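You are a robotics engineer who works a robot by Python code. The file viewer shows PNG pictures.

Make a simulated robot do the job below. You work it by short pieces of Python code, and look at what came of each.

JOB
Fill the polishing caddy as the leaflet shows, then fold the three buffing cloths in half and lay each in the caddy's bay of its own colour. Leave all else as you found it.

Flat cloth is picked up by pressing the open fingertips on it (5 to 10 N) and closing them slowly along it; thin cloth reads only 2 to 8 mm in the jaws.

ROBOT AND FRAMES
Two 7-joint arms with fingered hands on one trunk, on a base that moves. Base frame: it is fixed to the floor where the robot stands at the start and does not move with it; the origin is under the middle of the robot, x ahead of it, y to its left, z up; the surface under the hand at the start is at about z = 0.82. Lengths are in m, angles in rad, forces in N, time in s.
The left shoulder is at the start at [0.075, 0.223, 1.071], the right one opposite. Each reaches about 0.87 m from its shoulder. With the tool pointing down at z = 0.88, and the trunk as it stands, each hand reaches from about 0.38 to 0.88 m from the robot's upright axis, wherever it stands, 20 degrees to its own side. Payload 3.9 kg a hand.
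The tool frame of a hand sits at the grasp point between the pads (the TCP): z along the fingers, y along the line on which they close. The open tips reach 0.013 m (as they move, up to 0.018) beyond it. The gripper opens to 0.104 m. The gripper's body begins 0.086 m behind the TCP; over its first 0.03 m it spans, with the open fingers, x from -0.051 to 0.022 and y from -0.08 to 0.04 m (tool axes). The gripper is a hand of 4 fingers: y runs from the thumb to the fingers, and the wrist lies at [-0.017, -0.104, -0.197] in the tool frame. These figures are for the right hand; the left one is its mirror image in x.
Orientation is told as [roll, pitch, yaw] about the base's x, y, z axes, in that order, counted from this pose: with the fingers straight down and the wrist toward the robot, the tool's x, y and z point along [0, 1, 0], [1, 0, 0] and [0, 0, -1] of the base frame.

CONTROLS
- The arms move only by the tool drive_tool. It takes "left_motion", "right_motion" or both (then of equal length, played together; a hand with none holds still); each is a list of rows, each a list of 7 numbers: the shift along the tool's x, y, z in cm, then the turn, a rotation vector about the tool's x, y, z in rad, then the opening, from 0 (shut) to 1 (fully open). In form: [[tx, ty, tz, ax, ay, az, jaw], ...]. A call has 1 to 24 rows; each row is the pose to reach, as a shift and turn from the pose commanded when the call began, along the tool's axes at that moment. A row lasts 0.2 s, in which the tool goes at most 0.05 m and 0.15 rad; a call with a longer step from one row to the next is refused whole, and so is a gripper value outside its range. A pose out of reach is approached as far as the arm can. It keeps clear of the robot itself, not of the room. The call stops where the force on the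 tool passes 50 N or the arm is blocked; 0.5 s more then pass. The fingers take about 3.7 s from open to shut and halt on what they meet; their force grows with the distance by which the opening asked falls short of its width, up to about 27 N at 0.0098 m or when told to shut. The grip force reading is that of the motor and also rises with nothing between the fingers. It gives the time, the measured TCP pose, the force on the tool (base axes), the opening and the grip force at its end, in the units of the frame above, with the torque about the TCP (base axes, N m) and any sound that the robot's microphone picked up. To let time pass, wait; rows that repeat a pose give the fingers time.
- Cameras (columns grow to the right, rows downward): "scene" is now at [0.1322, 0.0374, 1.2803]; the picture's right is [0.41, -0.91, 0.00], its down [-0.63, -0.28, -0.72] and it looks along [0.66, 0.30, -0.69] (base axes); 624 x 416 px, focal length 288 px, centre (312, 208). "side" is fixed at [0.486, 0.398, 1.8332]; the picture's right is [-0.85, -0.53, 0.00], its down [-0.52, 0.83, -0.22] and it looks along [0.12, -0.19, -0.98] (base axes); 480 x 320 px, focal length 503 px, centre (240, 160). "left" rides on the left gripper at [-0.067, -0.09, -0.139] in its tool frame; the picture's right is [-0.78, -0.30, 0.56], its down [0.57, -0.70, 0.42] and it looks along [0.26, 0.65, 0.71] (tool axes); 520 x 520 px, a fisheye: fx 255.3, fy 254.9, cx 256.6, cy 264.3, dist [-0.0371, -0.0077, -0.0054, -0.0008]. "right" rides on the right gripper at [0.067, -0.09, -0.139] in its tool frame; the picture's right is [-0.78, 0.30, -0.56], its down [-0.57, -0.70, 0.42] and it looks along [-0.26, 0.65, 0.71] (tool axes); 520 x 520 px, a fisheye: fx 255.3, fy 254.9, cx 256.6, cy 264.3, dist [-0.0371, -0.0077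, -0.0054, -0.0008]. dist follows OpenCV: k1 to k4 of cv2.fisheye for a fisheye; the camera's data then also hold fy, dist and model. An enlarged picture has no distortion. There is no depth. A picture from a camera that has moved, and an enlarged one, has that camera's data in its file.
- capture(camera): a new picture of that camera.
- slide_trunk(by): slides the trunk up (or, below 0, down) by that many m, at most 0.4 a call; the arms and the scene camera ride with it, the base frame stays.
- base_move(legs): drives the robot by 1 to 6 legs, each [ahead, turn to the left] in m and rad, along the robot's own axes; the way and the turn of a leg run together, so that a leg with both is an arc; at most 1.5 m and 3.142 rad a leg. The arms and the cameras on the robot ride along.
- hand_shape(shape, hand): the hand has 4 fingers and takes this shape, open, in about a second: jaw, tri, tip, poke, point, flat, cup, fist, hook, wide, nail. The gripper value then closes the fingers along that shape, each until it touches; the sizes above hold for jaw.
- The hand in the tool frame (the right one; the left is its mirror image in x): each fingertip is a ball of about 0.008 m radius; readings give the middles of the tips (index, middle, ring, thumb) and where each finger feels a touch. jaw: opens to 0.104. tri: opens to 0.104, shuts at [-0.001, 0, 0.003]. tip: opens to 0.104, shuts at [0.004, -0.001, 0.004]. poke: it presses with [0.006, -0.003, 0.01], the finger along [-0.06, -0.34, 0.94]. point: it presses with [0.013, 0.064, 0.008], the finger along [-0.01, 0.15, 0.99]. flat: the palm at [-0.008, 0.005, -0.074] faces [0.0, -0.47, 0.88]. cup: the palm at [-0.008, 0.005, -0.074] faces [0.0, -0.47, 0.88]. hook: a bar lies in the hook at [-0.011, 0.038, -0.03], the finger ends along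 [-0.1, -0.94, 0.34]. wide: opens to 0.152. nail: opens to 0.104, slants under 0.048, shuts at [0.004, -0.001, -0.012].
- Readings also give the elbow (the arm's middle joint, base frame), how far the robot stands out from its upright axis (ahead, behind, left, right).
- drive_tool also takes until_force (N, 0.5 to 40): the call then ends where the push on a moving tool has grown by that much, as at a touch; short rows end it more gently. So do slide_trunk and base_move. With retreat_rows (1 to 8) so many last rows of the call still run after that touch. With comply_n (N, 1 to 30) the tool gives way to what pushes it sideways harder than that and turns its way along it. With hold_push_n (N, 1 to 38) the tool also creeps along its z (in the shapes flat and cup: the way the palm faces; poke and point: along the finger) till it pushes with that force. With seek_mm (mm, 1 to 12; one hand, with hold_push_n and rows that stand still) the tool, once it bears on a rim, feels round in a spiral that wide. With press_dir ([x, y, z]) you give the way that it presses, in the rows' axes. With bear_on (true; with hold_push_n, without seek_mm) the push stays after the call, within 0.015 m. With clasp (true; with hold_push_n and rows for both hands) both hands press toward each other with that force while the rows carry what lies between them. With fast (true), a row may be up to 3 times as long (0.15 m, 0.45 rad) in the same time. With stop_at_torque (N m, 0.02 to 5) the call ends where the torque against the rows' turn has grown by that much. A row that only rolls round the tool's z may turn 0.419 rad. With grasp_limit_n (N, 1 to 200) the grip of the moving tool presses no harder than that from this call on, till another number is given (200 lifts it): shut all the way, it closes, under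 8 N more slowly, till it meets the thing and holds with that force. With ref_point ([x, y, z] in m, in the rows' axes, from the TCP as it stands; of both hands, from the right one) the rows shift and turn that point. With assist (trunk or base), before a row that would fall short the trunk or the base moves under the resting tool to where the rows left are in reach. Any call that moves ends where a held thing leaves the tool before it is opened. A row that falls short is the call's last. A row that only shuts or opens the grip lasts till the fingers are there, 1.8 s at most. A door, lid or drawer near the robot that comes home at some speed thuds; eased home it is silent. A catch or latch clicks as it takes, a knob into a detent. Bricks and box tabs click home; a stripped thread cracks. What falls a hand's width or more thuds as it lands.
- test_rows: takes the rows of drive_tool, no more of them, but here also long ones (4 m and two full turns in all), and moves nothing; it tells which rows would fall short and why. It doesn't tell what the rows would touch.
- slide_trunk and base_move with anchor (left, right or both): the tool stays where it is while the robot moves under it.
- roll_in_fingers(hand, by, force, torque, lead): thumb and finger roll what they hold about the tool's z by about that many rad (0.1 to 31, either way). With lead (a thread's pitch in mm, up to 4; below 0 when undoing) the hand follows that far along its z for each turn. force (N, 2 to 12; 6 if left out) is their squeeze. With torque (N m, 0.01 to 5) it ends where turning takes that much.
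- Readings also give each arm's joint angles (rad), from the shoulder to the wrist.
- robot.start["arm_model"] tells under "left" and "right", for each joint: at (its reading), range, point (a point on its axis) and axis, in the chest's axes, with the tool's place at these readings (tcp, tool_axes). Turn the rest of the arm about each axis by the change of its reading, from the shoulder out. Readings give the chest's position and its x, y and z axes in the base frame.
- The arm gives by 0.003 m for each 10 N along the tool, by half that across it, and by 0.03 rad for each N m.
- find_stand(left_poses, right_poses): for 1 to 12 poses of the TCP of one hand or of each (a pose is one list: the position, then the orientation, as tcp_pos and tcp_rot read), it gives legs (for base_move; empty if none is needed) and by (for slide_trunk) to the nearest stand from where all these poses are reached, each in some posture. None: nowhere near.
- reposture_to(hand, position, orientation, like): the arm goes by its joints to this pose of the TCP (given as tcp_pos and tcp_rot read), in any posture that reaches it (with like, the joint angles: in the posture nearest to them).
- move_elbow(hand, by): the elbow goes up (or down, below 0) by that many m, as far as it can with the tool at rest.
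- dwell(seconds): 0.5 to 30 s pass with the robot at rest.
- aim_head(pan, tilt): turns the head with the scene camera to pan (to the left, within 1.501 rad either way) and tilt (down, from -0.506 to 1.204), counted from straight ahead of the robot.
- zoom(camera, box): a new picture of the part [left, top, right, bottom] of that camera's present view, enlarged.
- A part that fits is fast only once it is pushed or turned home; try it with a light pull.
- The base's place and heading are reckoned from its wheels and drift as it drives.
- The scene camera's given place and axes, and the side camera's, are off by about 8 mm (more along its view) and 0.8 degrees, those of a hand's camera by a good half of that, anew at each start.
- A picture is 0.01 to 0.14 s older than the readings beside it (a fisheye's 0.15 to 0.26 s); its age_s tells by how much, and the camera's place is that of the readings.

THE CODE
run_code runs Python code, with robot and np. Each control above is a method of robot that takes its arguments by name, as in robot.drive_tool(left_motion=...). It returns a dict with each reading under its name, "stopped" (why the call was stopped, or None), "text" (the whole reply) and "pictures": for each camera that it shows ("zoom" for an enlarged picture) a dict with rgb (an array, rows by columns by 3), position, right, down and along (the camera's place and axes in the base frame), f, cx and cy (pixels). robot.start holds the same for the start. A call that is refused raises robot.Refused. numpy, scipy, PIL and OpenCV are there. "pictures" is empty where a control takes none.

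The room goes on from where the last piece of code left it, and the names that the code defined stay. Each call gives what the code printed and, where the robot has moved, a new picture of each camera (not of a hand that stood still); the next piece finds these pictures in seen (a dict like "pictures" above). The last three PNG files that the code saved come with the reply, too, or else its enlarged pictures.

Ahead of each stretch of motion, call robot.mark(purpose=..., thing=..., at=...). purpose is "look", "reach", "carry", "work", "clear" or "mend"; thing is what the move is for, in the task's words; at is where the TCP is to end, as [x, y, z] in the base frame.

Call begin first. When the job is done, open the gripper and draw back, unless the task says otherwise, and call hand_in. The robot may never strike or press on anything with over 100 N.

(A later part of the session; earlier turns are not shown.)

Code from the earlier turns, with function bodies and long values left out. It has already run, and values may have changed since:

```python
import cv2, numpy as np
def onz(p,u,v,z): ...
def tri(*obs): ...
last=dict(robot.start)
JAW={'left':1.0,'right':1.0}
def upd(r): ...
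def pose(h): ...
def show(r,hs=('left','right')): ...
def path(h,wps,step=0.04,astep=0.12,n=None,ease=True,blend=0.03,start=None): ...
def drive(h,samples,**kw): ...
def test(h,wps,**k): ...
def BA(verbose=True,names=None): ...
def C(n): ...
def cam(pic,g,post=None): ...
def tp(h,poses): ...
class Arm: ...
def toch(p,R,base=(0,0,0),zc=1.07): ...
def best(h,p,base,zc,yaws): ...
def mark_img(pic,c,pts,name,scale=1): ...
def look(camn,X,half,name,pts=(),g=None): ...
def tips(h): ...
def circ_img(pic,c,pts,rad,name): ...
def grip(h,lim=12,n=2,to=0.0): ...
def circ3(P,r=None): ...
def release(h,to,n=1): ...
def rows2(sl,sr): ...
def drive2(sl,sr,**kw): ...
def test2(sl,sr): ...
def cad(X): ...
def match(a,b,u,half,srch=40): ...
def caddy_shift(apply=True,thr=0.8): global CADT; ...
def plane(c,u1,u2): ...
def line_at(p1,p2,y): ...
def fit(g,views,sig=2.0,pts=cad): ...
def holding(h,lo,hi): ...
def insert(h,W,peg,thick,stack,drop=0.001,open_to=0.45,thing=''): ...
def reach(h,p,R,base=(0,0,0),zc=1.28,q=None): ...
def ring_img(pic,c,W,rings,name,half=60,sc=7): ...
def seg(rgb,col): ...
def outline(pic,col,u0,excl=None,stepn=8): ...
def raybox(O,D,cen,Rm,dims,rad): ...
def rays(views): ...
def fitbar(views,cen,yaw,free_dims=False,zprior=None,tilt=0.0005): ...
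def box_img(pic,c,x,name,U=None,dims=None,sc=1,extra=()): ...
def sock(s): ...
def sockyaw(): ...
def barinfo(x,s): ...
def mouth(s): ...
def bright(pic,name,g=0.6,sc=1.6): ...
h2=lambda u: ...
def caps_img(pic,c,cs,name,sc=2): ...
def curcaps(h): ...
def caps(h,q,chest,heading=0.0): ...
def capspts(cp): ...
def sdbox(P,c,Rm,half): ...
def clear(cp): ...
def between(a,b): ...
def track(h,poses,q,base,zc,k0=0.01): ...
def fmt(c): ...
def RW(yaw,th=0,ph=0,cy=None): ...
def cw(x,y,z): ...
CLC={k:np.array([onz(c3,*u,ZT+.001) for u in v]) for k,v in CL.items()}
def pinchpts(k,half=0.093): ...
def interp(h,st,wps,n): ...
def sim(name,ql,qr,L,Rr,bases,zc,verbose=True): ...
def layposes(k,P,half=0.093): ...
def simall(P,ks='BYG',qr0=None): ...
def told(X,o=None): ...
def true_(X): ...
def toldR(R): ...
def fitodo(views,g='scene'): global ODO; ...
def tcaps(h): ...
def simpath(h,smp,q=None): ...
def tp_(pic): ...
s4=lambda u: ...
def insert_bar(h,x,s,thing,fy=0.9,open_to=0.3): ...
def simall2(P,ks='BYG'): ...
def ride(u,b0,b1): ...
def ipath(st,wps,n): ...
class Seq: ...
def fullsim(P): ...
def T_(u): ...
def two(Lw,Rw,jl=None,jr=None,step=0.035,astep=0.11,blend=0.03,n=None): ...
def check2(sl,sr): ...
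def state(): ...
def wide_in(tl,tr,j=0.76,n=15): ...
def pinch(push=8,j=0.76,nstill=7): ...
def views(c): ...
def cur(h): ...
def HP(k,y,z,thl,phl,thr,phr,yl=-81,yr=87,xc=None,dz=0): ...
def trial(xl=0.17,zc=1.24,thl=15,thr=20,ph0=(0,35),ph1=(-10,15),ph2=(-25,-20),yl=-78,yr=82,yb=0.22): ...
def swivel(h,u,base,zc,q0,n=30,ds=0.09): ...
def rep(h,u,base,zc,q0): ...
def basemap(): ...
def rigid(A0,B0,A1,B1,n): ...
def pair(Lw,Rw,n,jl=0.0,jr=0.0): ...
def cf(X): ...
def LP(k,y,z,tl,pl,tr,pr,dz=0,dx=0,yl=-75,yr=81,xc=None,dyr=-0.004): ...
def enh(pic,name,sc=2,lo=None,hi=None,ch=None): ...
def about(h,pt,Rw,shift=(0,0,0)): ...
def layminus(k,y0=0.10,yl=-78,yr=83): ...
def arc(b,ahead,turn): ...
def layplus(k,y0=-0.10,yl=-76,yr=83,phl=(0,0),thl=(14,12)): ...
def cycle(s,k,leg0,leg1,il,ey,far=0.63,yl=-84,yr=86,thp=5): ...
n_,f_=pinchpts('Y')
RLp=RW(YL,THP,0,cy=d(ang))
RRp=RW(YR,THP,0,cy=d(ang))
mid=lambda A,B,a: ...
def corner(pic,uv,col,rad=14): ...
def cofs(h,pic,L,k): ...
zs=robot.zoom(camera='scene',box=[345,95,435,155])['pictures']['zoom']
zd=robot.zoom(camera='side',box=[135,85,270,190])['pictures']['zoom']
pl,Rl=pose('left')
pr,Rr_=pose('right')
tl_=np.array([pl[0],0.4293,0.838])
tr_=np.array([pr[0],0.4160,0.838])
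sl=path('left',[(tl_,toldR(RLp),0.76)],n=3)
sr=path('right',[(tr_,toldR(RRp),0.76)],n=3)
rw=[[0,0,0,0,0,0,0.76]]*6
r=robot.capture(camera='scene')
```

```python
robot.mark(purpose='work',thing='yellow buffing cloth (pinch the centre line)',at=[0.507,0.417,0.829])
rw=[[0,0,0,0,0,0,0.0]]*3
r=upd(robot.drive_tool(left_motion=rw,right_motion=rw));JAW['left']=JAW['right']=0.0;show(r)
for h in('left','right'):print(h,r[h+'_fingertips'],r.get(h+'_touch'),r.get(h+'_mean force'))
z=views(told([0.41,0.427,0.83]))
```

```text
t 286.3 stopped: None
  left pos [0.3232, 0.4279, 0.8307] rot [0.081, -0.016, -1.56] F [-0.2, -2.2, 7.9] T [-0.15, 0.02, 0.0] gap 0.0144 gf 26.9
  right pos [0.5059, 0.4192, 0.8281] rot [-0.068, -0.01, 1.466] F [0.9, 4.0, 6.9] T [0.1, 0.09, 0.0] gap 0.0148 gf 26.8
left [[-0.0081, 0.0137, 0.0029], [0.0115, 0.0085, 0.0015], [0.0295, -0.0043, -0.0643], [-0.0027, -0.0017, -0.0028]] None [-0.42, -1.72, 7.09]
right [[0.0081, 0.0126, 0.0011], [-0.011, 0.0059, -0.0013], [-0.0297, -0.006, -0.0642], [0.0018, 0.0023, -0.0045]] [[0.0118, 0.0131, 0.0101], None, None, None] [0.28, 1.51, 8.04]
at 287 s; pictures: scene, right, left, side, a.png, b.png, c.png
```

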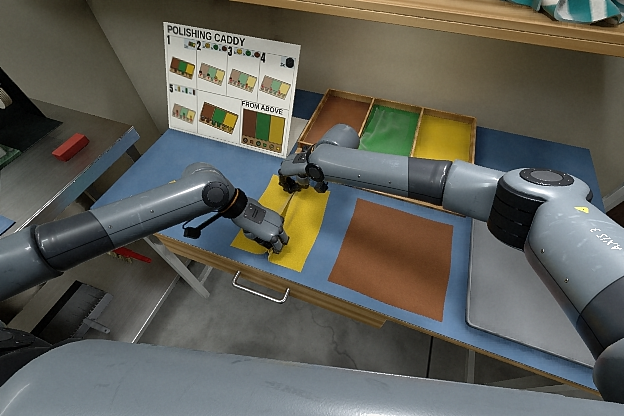

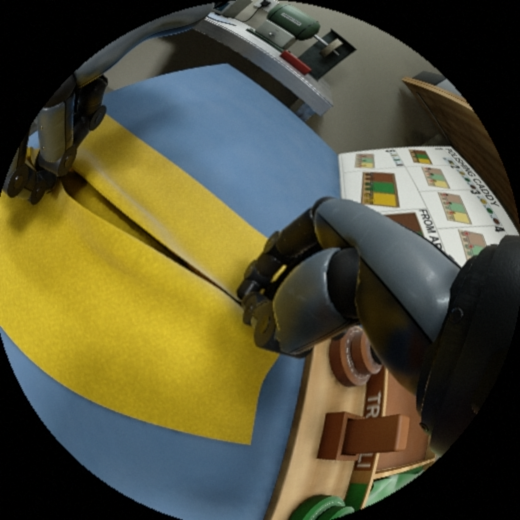

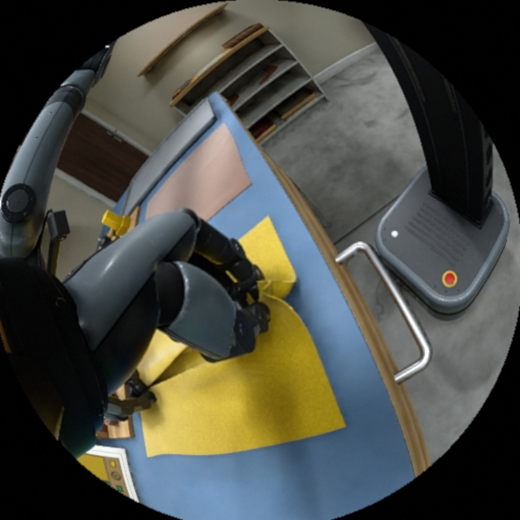

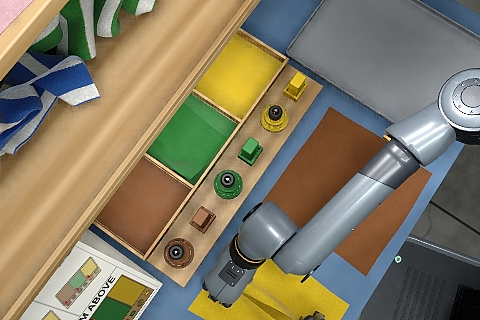

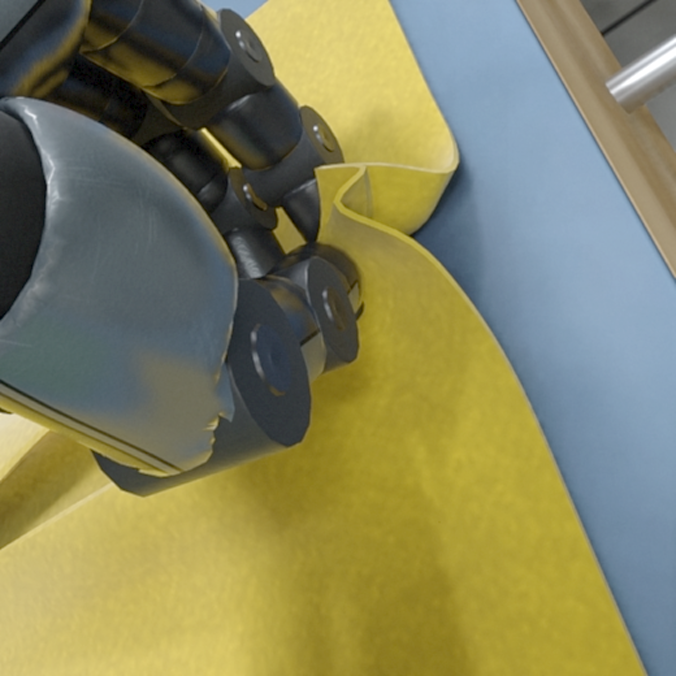

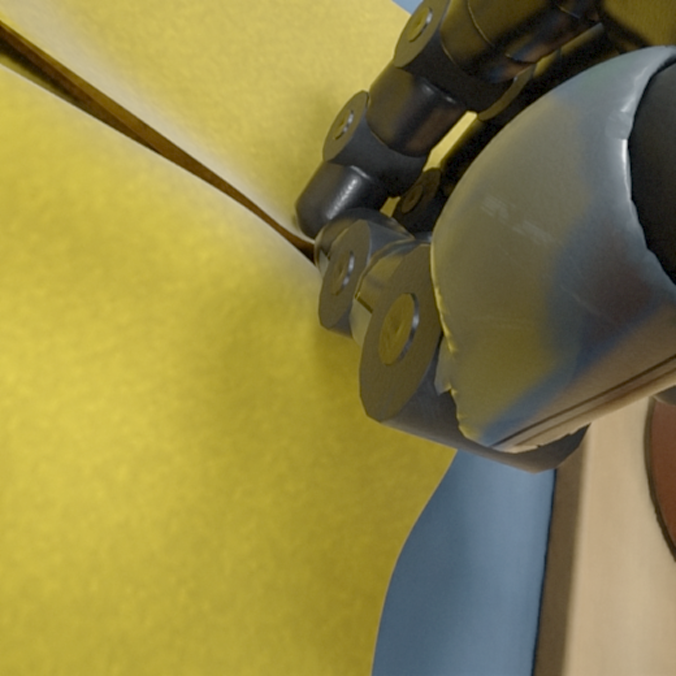

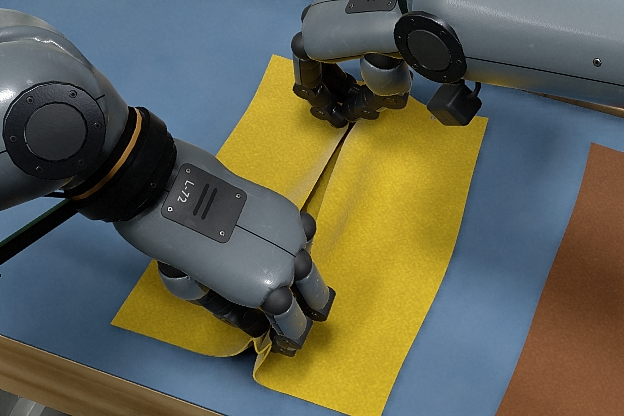

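```python
robot.mark(purpose='work',thing='yellow buffing cloth (fold in half)',at=[0.506,0.419,0.854])
rw=[[0,0,-z_,0,0,0,0.0] for z_ in(0.3,0.7,1.3,2.0,2.6)]
r=upd(robot.drive_tool(left_motion=rw,right_motion=rw));show(r)
for h in('left','right'):print(h,r[h+'_fingertips'],r.get(h+'_touch'))
z=views(told([0.41,0.427,0.83]))
```

```text
t 287.8 stopped: stopped in row 5 (right hand): the held thing left the tool; the commanded pose is now the measured one
  left pos [0.3215, 0.4293, 0.8486] rot [0.078, -0.009, -1.56] F [-0.2, 0.1, 0.0] T [0.01, -0.04, 0.0] gap 0.0029 gf 27.4
  right pos [0.506, 0.4156, 0.8453] rot [-0.068, -0.002, 1.465] F [0.3, 0.0, 0.0] T [0.0, 0.03, 0.01] gap 0.0 gf 0.0
left [[-0.0084, 0.0144, 0.0052], [0.0112, -0.0015, -0.001], [0.0295, -0.0043, -0.0643], [-0.0014, 0.0001, -0.0014]] None
right [[0.0079, 0.0102, 0.0054], [-0.011, 0.0002, 0.0034], [-0.03, -0.0069, -0.0554], [0.001, 0.0006, -0.0001]] None
at 289 s; pictures: scene, right, left, side, a.png, b.png, c.png
```

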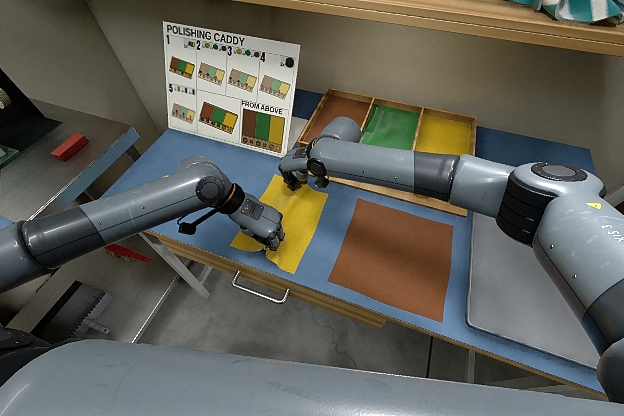

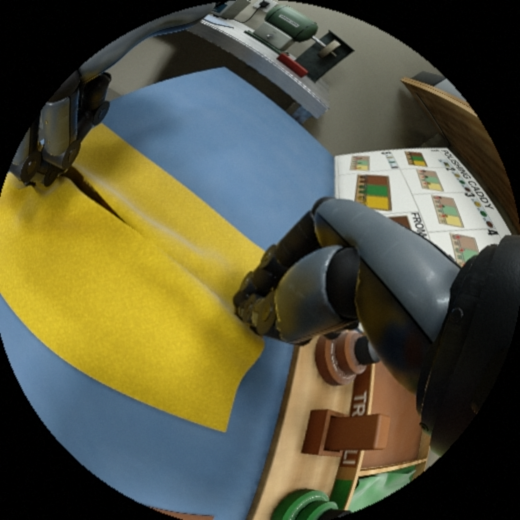

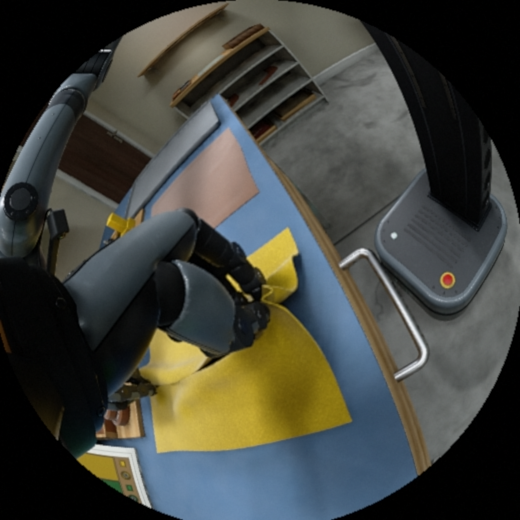

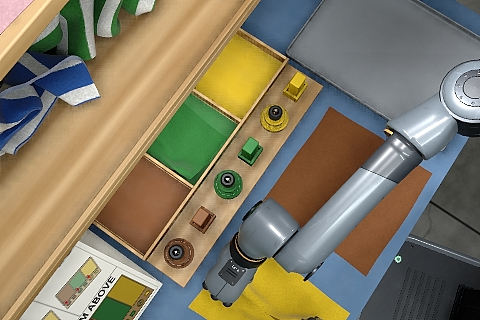

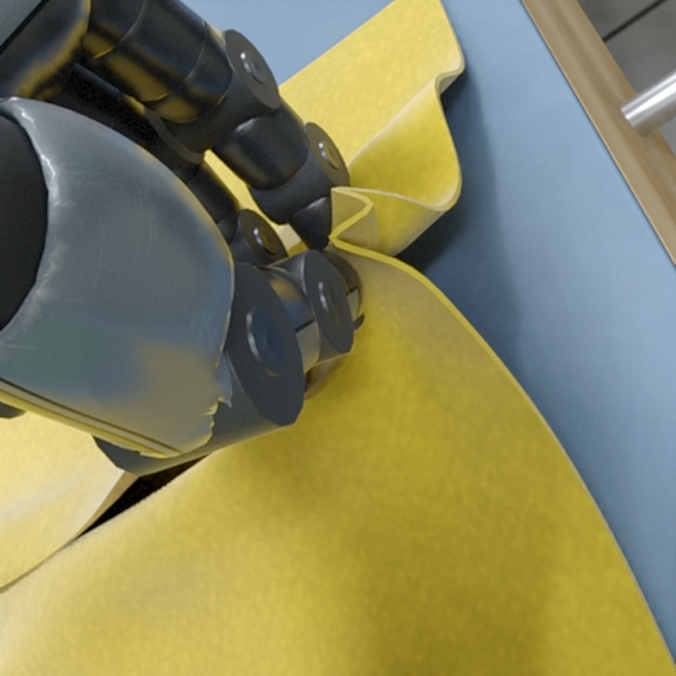

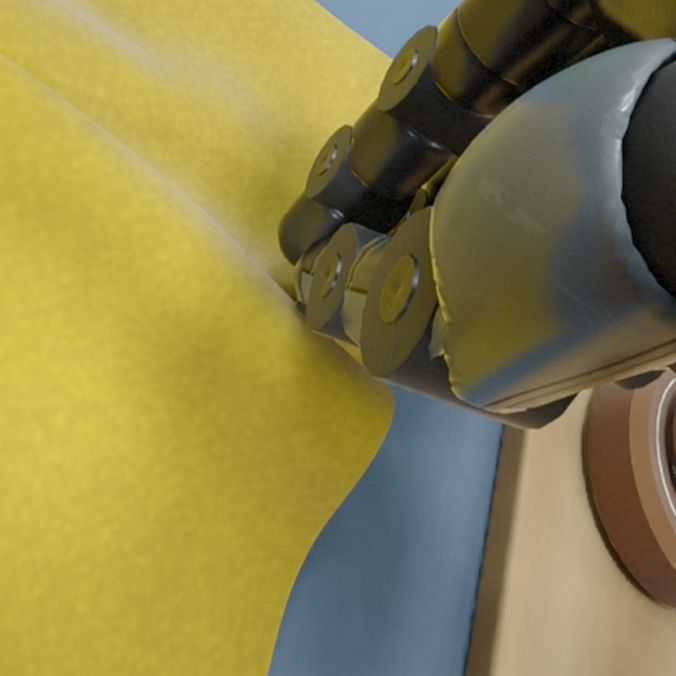

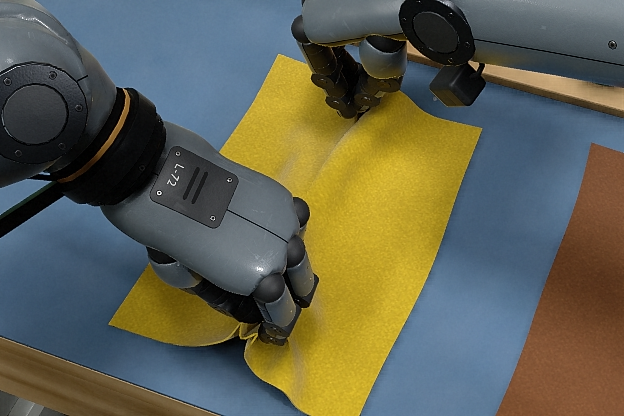

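```python
robot.mark(purpose='mend',thing='yellow buffing cloth',at=[0.506,0.416,0.830])
p,R=pose('right');R=toldR(RRp)
S_=[(np.array([0.5063,0.416,0.839]),R,0.0),(np.array([0.5063,0.416,0.8345]),R,0.06)]+[(np.array([0.5063,0.416,0.8335]),R,j) for j in(0.15,0.25,0.36,0.47)]
r=drive('right',S_);show(r);print(r['right_fingertips'],r.get('right_touch'))
zs=robot.zoom(camera='scene',box=[255,150,345,210])['pictures']['zoom'];enh(zs,'c.png',1.6)
zr=robot.zoom(camera='right',box=[130,190,350,410])['pictures']['zoom'];enh(zr,'b.png',1.6)
```

```text
t 291.9 stopped: None
  left pos [0.3215, 0.4296, 0.8484] rot [0.078, -0.009, -1.56] F [-0.3, 0.0, 0.1] T [0.04, -0.05, 0.01] gap 0.0029 gf 27.1
  right pos [0.506, 0.4165, 0.8332] rot [-0.068, -0.002, 1.458] F [-0.1, 0.3, 0.6] T [-0.05, -0.03, -0.01] gap 0.0479 gf 0.2
[[0.0107, 0.0324, 0.0036], [-0.011, 0.0318, 0.0033], [-0.0303, -0.006, -0.0548], [0.0003, -0.0327, 0.0028]] None
at 292 s; pictures: scene, right, side, c.png, b.png
```

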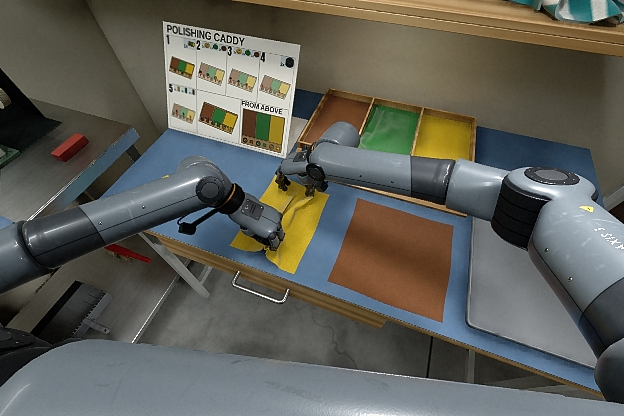

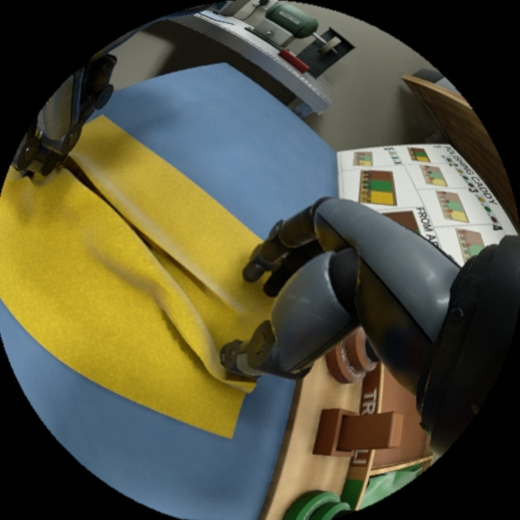

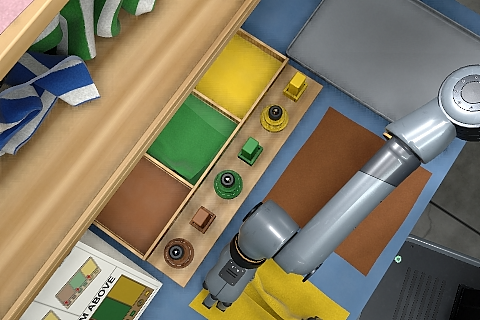

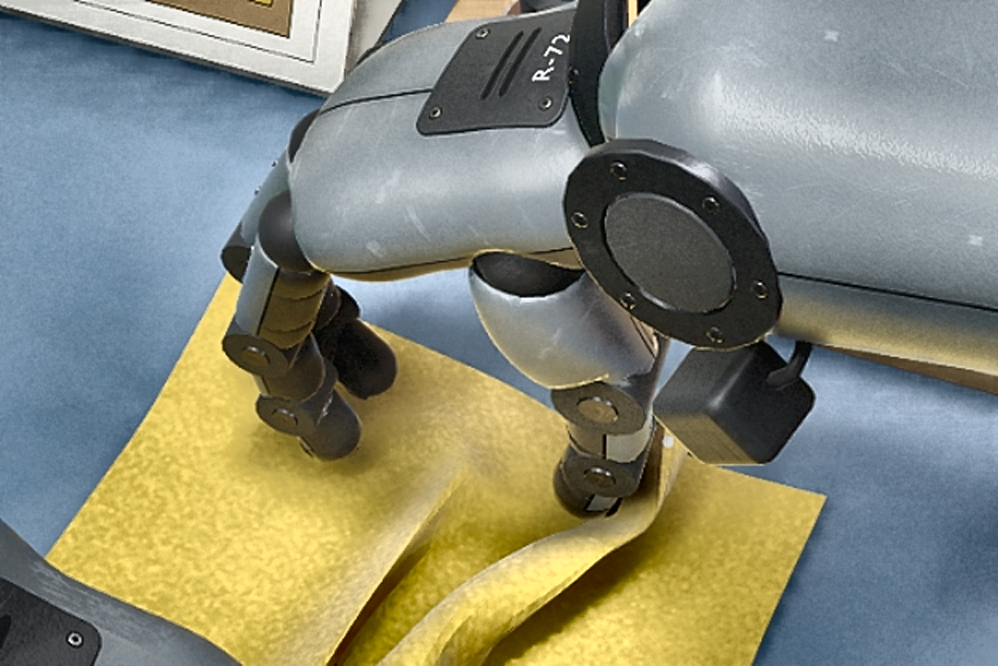

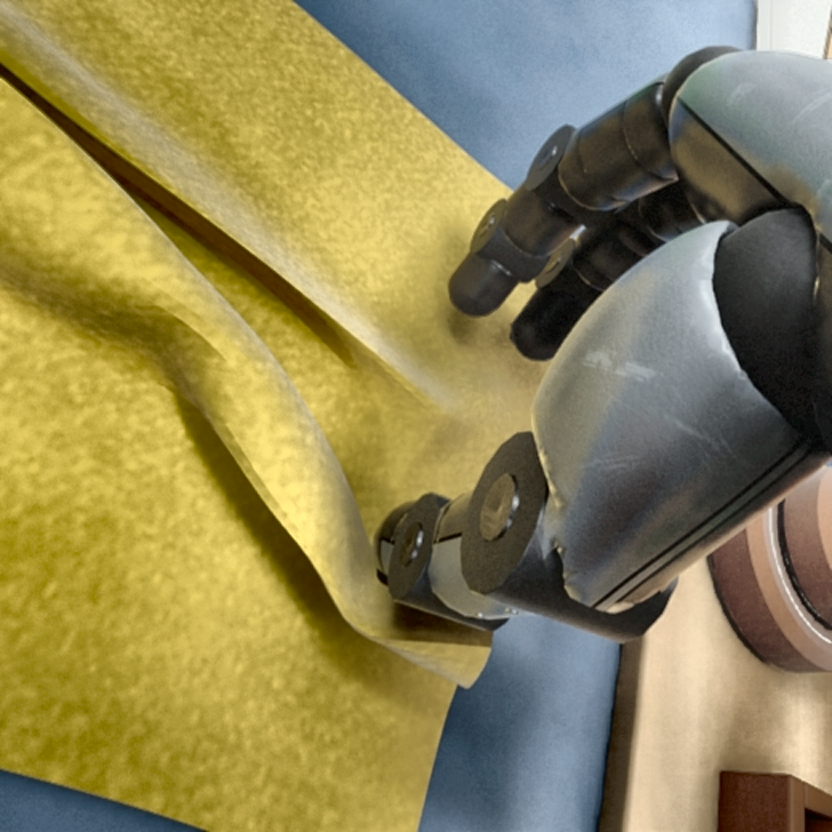

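```python
Sx=cam(zs,'scene');Rx=cam(zr,'right');k=1/1.6
print('TCP',pose('right')[0],[np.round(t,4) for t in tips('right')])
for nm,uv in dict(FL=(227,272),FR=(827,494),foot=(688,463),edgeL=(60,545)).items():print(nm,onz(Sx,uv[0]*k,uv[1]*k,0.82))
print('R foot',onz(Rx,457*k,688*k,0.82),'R FR',onz(cam(seen['right'],'right'),233,438,0.82))
print('crest',tri((Sx,667*k,430*k),(Rx,490*k,650*k)),tri((Sx,683*k,452*k),(Rx,470*k,686*k)))
for uv in((650,535),(560,545),(470,600)):print([np.round(onz(Sx,uv[0]*k,uv[1]*k,z_),3).tolist() for z_ in(0.835,0.845)])
zd=robot.zoom(camera='side',box=[180,255,340,320])['pictures']['zoom'];enh(zd,'a.png',2.2)
zl=robot.zoom(camera='left',box=[90,340,230,480])['pictures']['zoom'];enh(zl,'b.png',1.6)
```

```text
TCP [0.506  0.4165 0.8332] [array([0.4993, 0.4499, 0.8289]), array([0.5207, 0.4468, 0.8307]), array([0.5316, 0.4074, 0.8899]), array([0.5022, 0.384 , 0.8303])]
FL [0.5484 0.502  0.82  ]
FR [0.5227 0.3333 0.82  ]
foot [0.5222 0.369  0.82  ]
edgeL [0.4538 0.5089 0.82  ]
R foot [0.5257 0.3659 0.82  ] R FR [0.5239 0.3309 0.82  ]
crest (array([0.5585, 0.3851, 0.7835]), array([0.0005, 0.0005])) (array([0.5452, 0.3745, 0.7949]), array([0.0025, 0.0025]))
[[0.487, 0.368, 0.835], [0.48, 0.366, 0.845]]
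[[0.478, 0.388, 0.835], [0.471, 0.385, 0.845]]
[[0.457, 0.403, 0.835], [0.45, 0.4, 0.845]]
at 292 s; pictures: a.png, b.png
```

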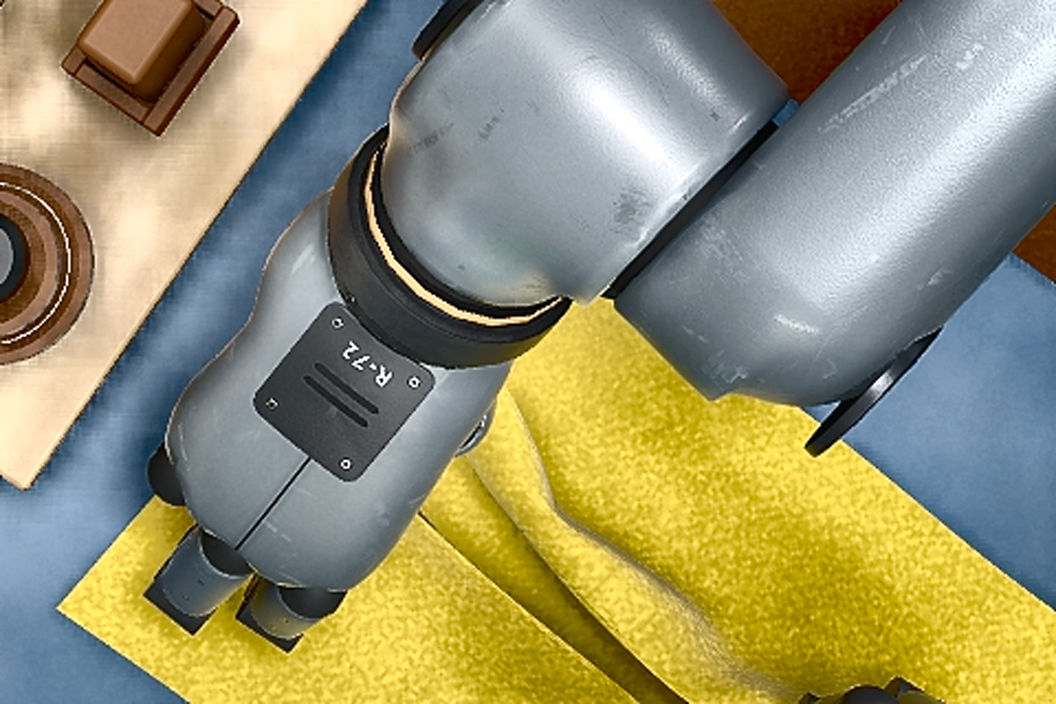

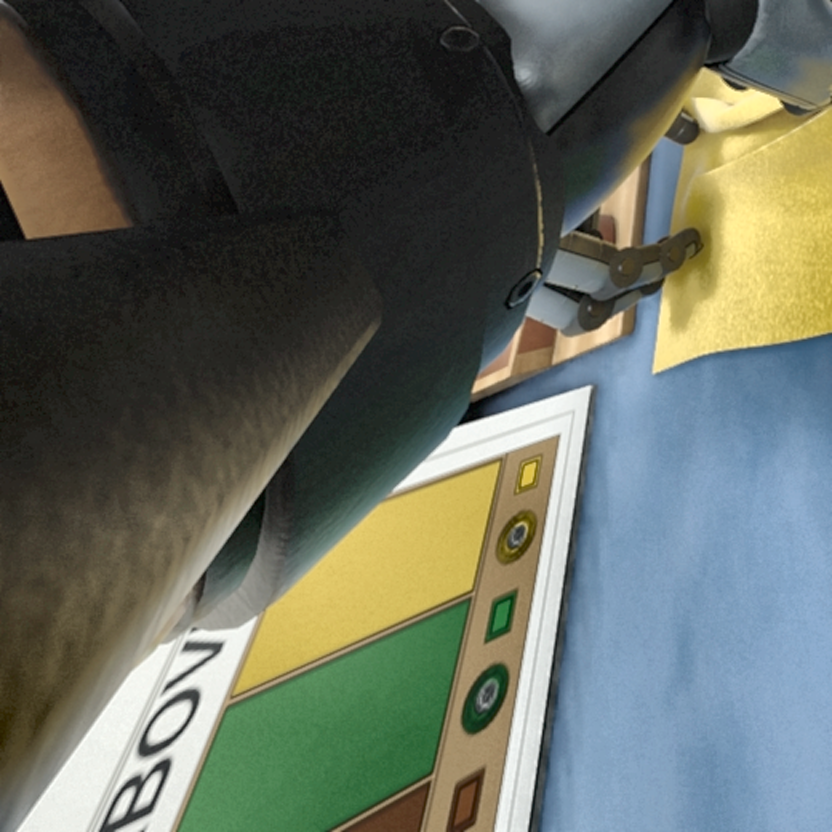

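```python
R=toldR(RRp)
S_=[(np.array([0.5055,0.419,0.843]),R,0.47),(np.array([0.505,0.418,0.862]),R,0.52),(np.array([0.504,0.408,0.873]),R,0.62),(np.array([0.503,0.394,0.874]),R,0.72)]
robot.mark(purpose='mend',thing='yellow buffing cloth',at=[0.503,0.39,0.834])
r=drive('right',S_);show(r,('right',))
zs=robot.zoom(camera='scene',box=[255,150,345,210])['pictures']['zoom'];enh(zs,'c.png',1.6)
zr=robot.zoom(camera='right',box=[110,190,330,410])['pictures']['zoom'];enh(zr,'b.png',1.6)
zd=robot.zoom(camera='side',box=[180,235,340,320])['pictures']['zoom'];enh(zd,'a.png',2.2)
```

```text
t 293.2 stopped: None
  right pos [0.5029, 0.3932, 0.8742] rot [-0.075, -0.007, 1.455] F [0.6, -0.2, 0.6] T [-0.02, 0.06, 0.04] gap 0.0749 gf 0.1
at 293 s; pictures: scene, right, side, c.png, b.png, a.png
```

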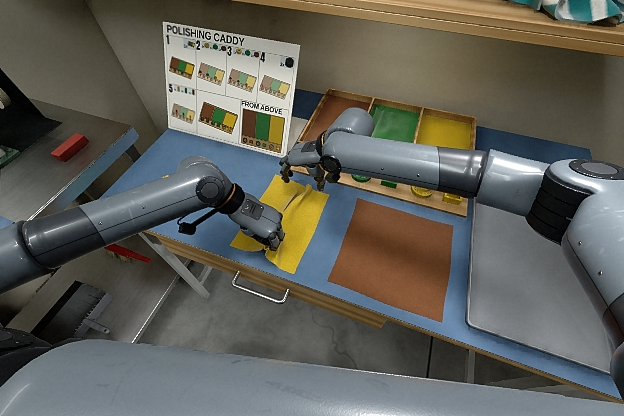

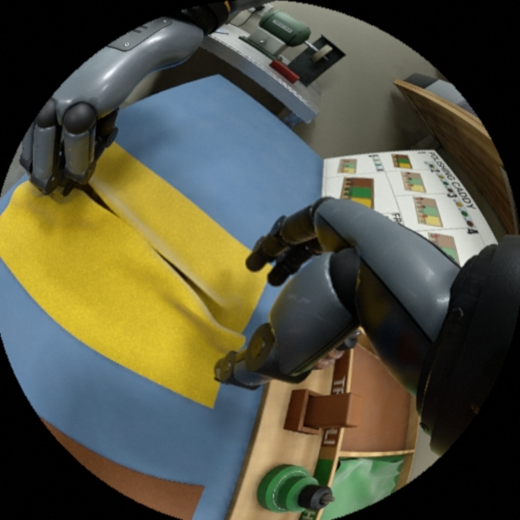

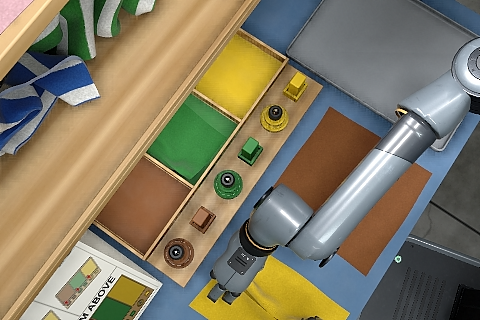

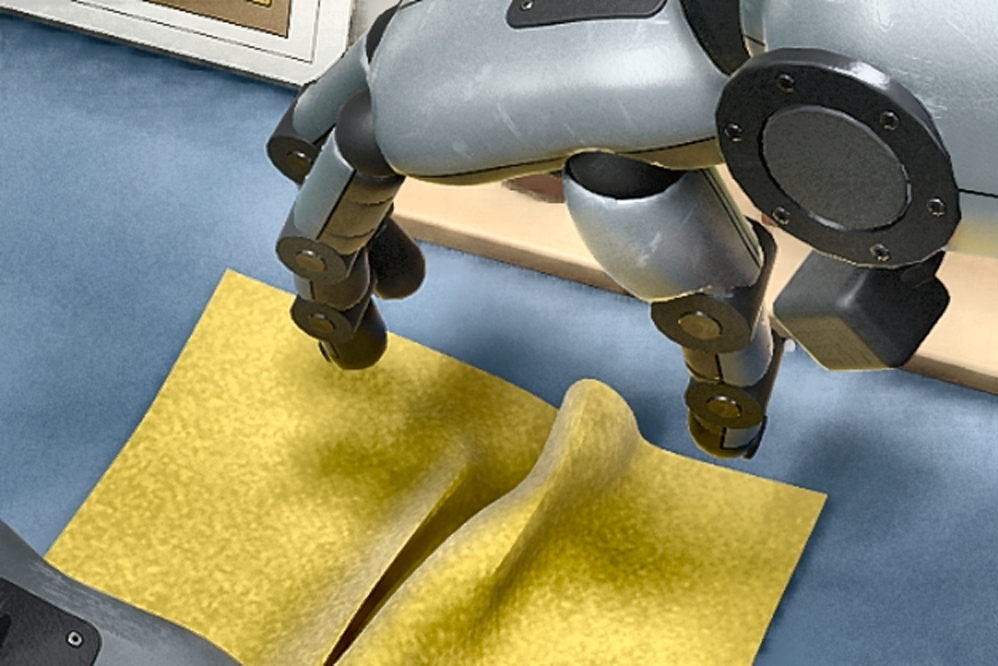

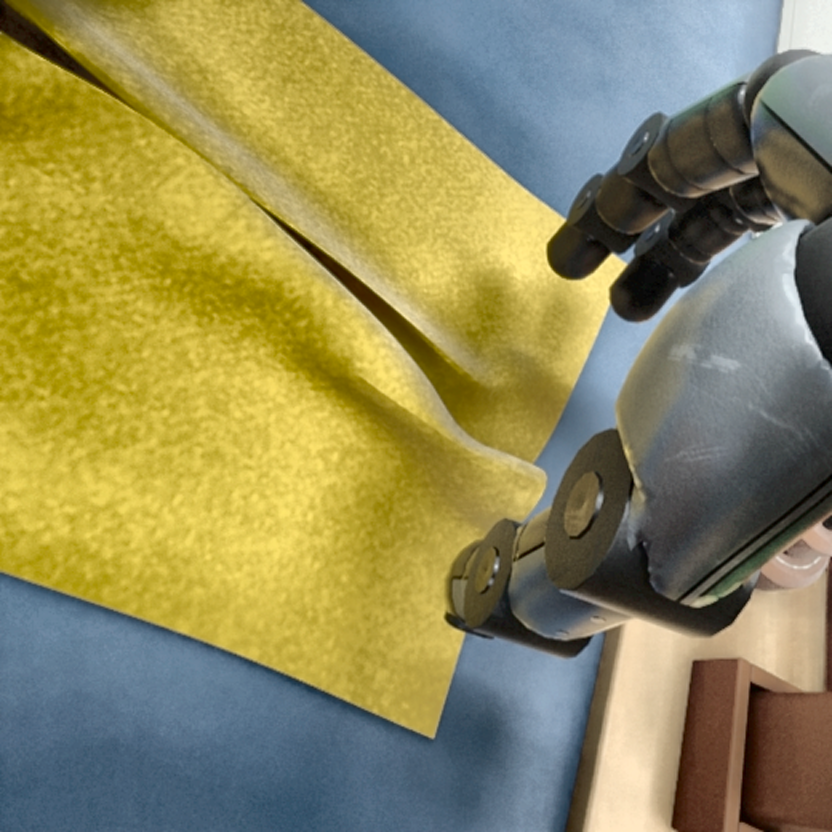

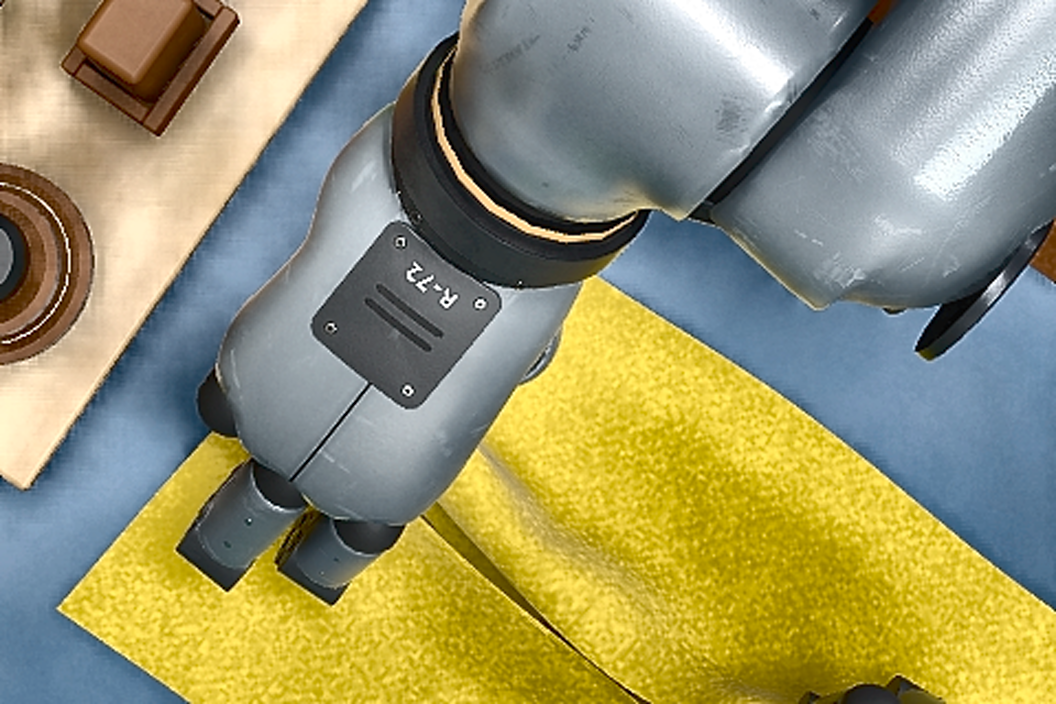

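```python
Sx=cam(zs,'scene');Rx=cam(zr,'right');k=1/1.6
print('crest',tri((Sx,592*k,380*k),(Rx,545*k,472*k)),'foot',onz(Sx,645*k,441*k,0.82),'FR',onz(Sx,827*k,494*k,0.82),onz(Rx,433*k,740*k,0.82),'FL',onz(Sx,227*k,269*k,0.82))
R=toldR(RRp);x0=0.5035
S_=[(np.array([x0,0.396,z_]),R,0.72) for z_ in(0.862,0.845,0.835,0.833)]
S_+=[(np.array([x0+0.0007*i,0.396+0.0042*i,0.833]),R,0.72-0.1*i) for i in(1,2,3,4)]
robot.mark(purpose='mend',thing='yellow buffing cloth',at=[0.506,0.414,0.833])
r=drive('right',S_);show(r,('right',));print([np.round(t,4) for t in tips('right')])
zs=robot.zoom(camera='scene',box=[255,150,345,210])['pictures']['zoom'];enh(zs,'c.png',1.6)
zr=robot.zoom(camera='right',box=[120,220,340,440])['pictures']['zoom'];enh(zr,'b.png',1.6)
```

```text
crest (array([0.5223, 0.3929, 0.8424]), array([0.001, 0.001])) foot [0.5259 0.381  0.82  ] FR [0.5228 0.3331 0.82  ] [0.522  0.3277 0.82  ] FL [0.5496 0.5022 0.82  ]
t 295.2 stopped: None
  right pos [0.5059, 0.4136, 0.8329] rot [-0.068, -0.001, 1.466] F [0.2, 0.1, 0.5] T [-0.06, 0.0, 0.01] gap 0.0385 gf 0.4
[array([0.5004, 0.4414, 0.8283]), array([0.5197, 0.4392, 0.8295]), array([0.5316, 0.4048, 0.8896]), array([0.5039, 0.3862, 0.8294])]
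at 295 s; pictures: scene, right, side, c.png, b.png
```

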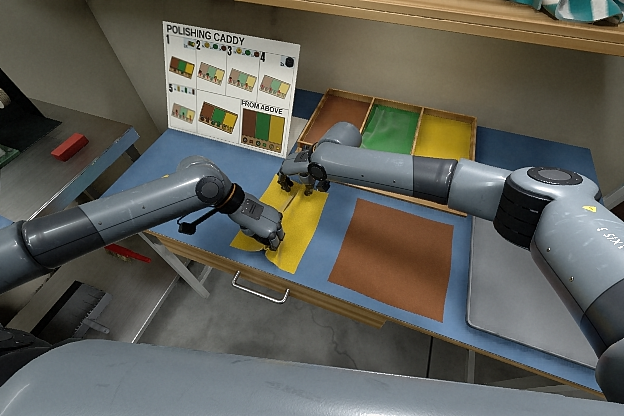

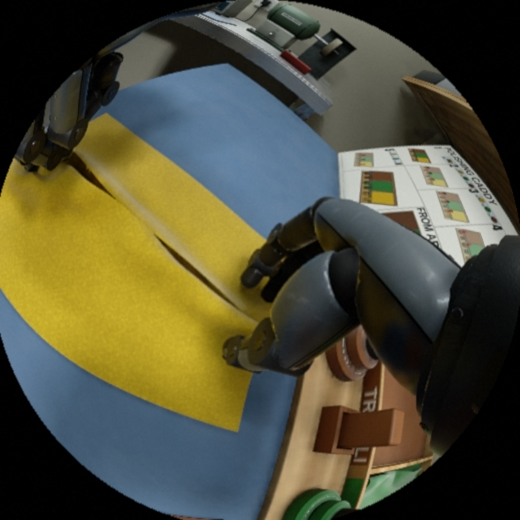

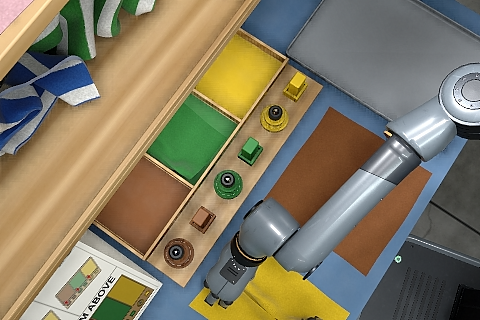

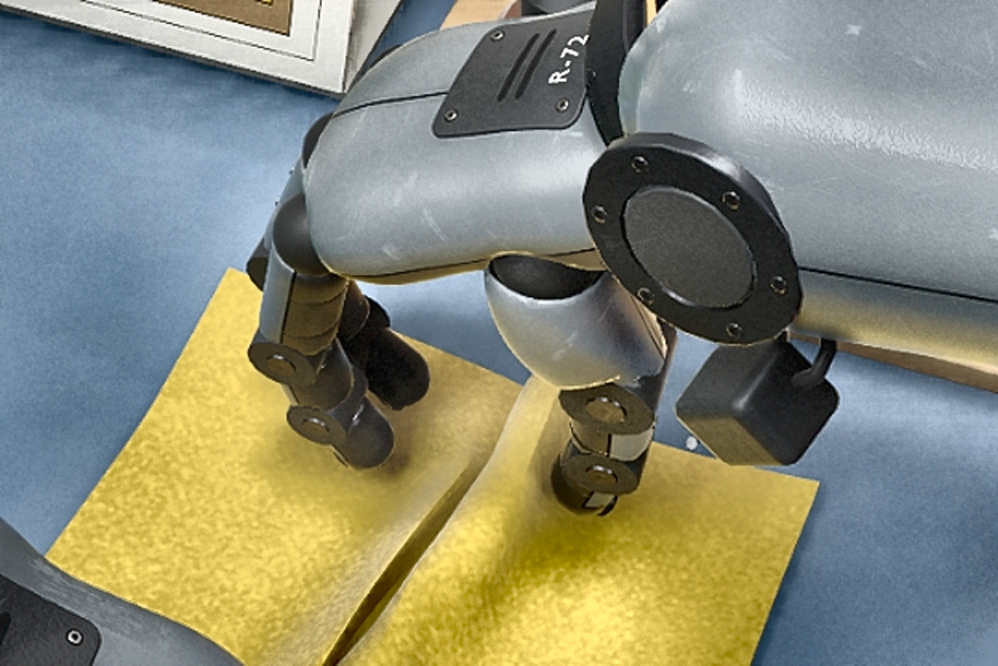

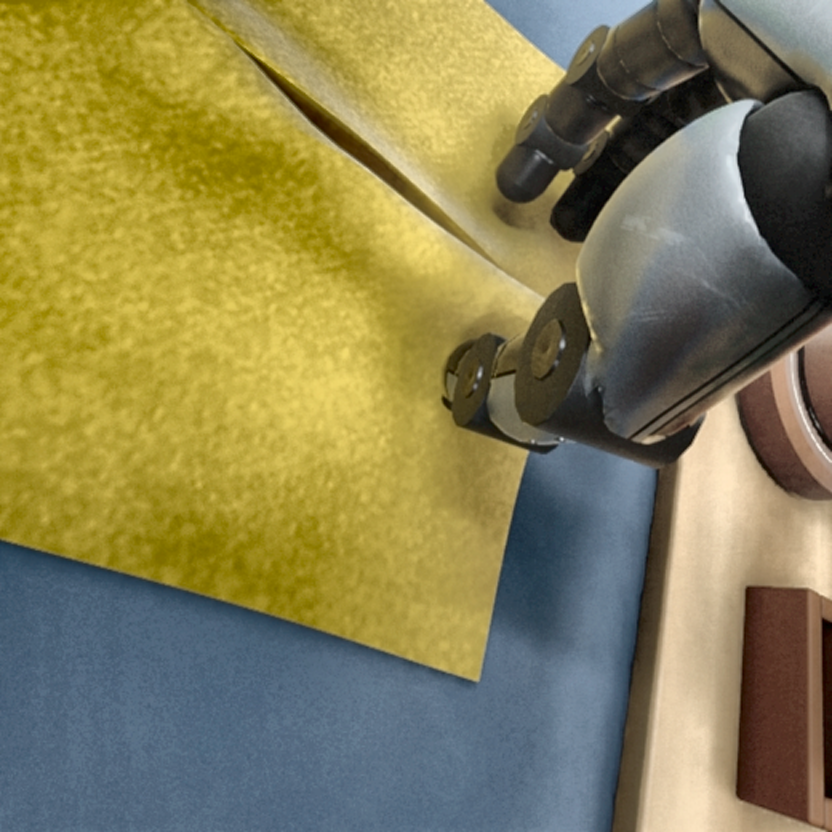

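```python
R=toldR(RRp)
S_=[(np.array([0.506,0.4135,0.8328]),R,j) for j in(0.24,0.16,0.08,0.0,0.0)]
robot.mark(purpose='mend',thing='yellow buffing cloth',at=[0.506,0.414,0.848])
r=drive('right',S_);show(r,('right',));print(r['right_fingertips'],r.get('right_touch'))
zs=robot.zoom(camera='scene',box=[255,150,345,210])['pictures']['zoom'];enh(zs,'c.png',1.6)
zr=robot.zoom(camera='right',box=[170,230,330,390])['pictures']['zoom'];enh(zr,'b.png',1.6)
```

```text
t 298.4 stopped: None
  right pos [0.5063, 0.4131, 0.8328] rot [-0.068, -0.002, 1.457] F [0.2, 0.1, 0.9] T [-0.08, 0.02, 0.01] gap 0.0 gf 27.2
[[0.006, 0.0076, 0.0027], [-0.0104, 0.0019, 0.0031], [-0.0303, -0.0075, -0.0601], [0.0013, -0.0047, 0.0007]] None
at 298 s; pictures: scene, right, side, c.png, b.png
```

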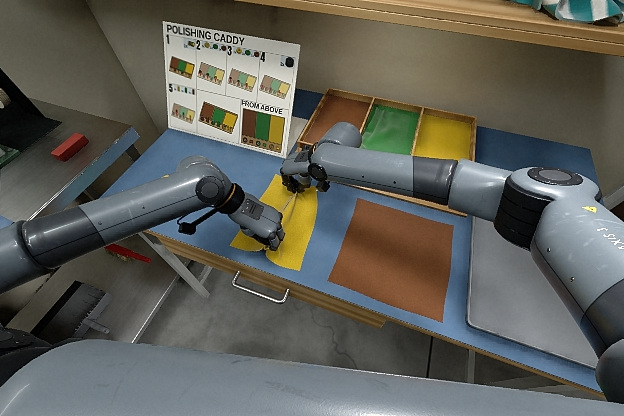

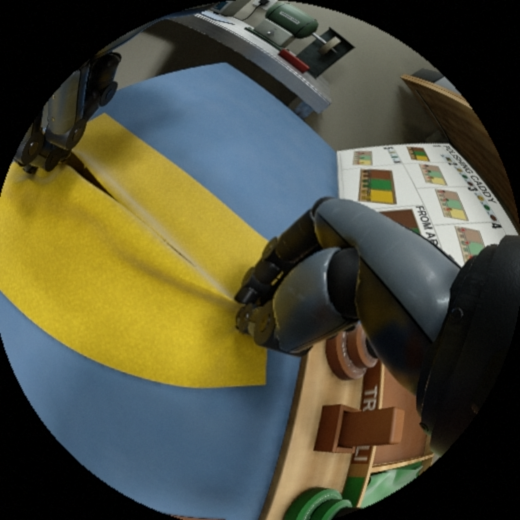

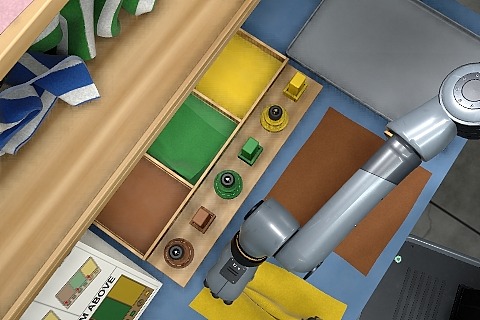

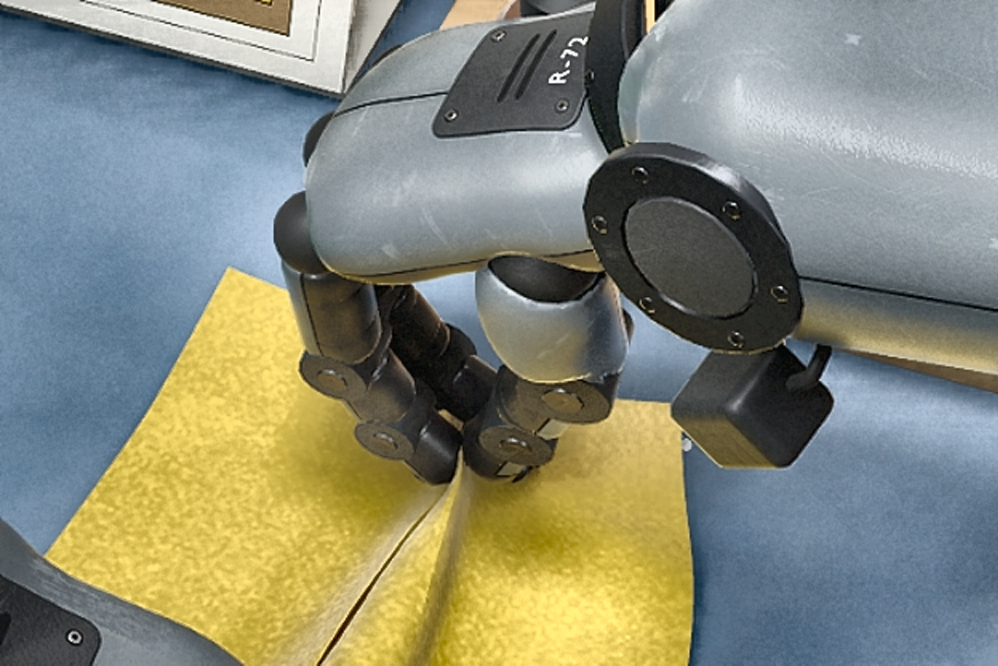

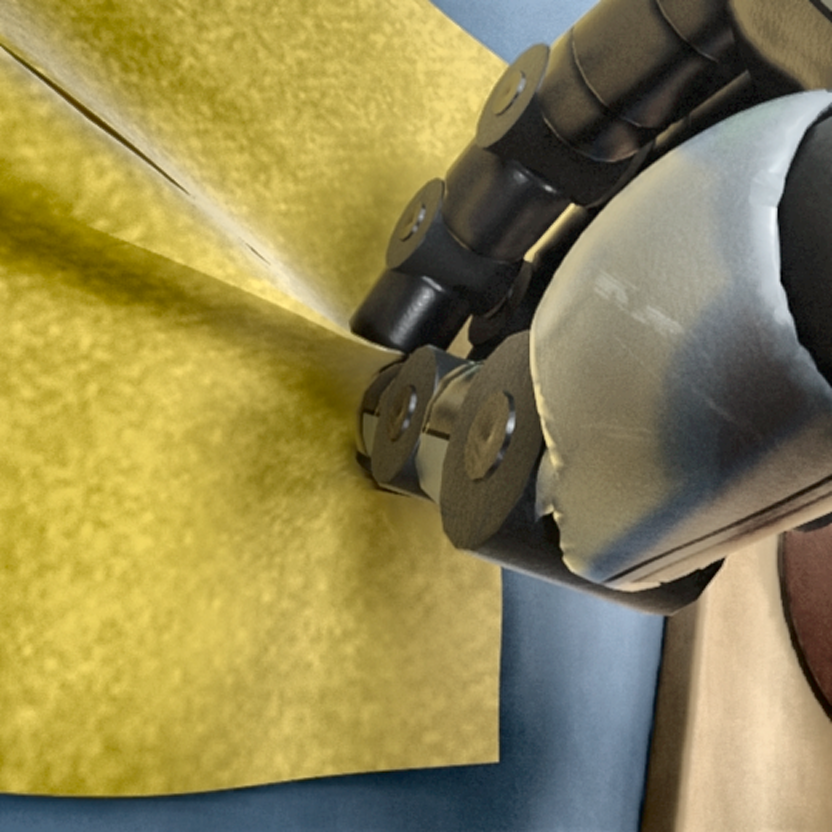

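```python
r=upd(robot.drive_tool(right_motion=[[0,0,-z_,0,0,0,0.0] for z_ in(0.4,1.0,1.6)]));show(r);print(r['right_fingertips'],r.get('right_touch'))
zs=robot.zoom(camera='scene',box=[255,150,345,210])['pictures']['zoom'];enh(zs,'c.png',1.6)
zr=robot.zoom(camera='right',box=[170,230,330,390])['pictures']['zoom'];enh(zr,'b.png',1.6)
zl=robot.zoom(camera='left',box=[90,340,230,480])['pictures']['zoom'];enh(zl,'a.png',1.6)
```

```text
t 299.5 stopped: None
  left pos [0.3215, 0.4296, 0.8484] rot [0.078, -0.009, -1.56] F [-0.2, 0.1, 0.1] T [0.03, -0.03, 0.01] gap 0.0029 gf 27.0
  right pos [0.5053, 0.4134, 0.8492] rot [-0.068, -0.003, 1.456] F [0.3, 0.0, 0.3] T [-0.04, 0.02, 0.01] gap 0.0 gf 27.0
[[0.006, 0.0076, 0.0027], [-0.0104, 0.0019, 0.0031], [-0.0295, -0.0036, -0.0641], [0.0013, -0.0047, 0.0007]] None
at 299 s; pictures: scene, right, side, c.png, b.png, a.png
```

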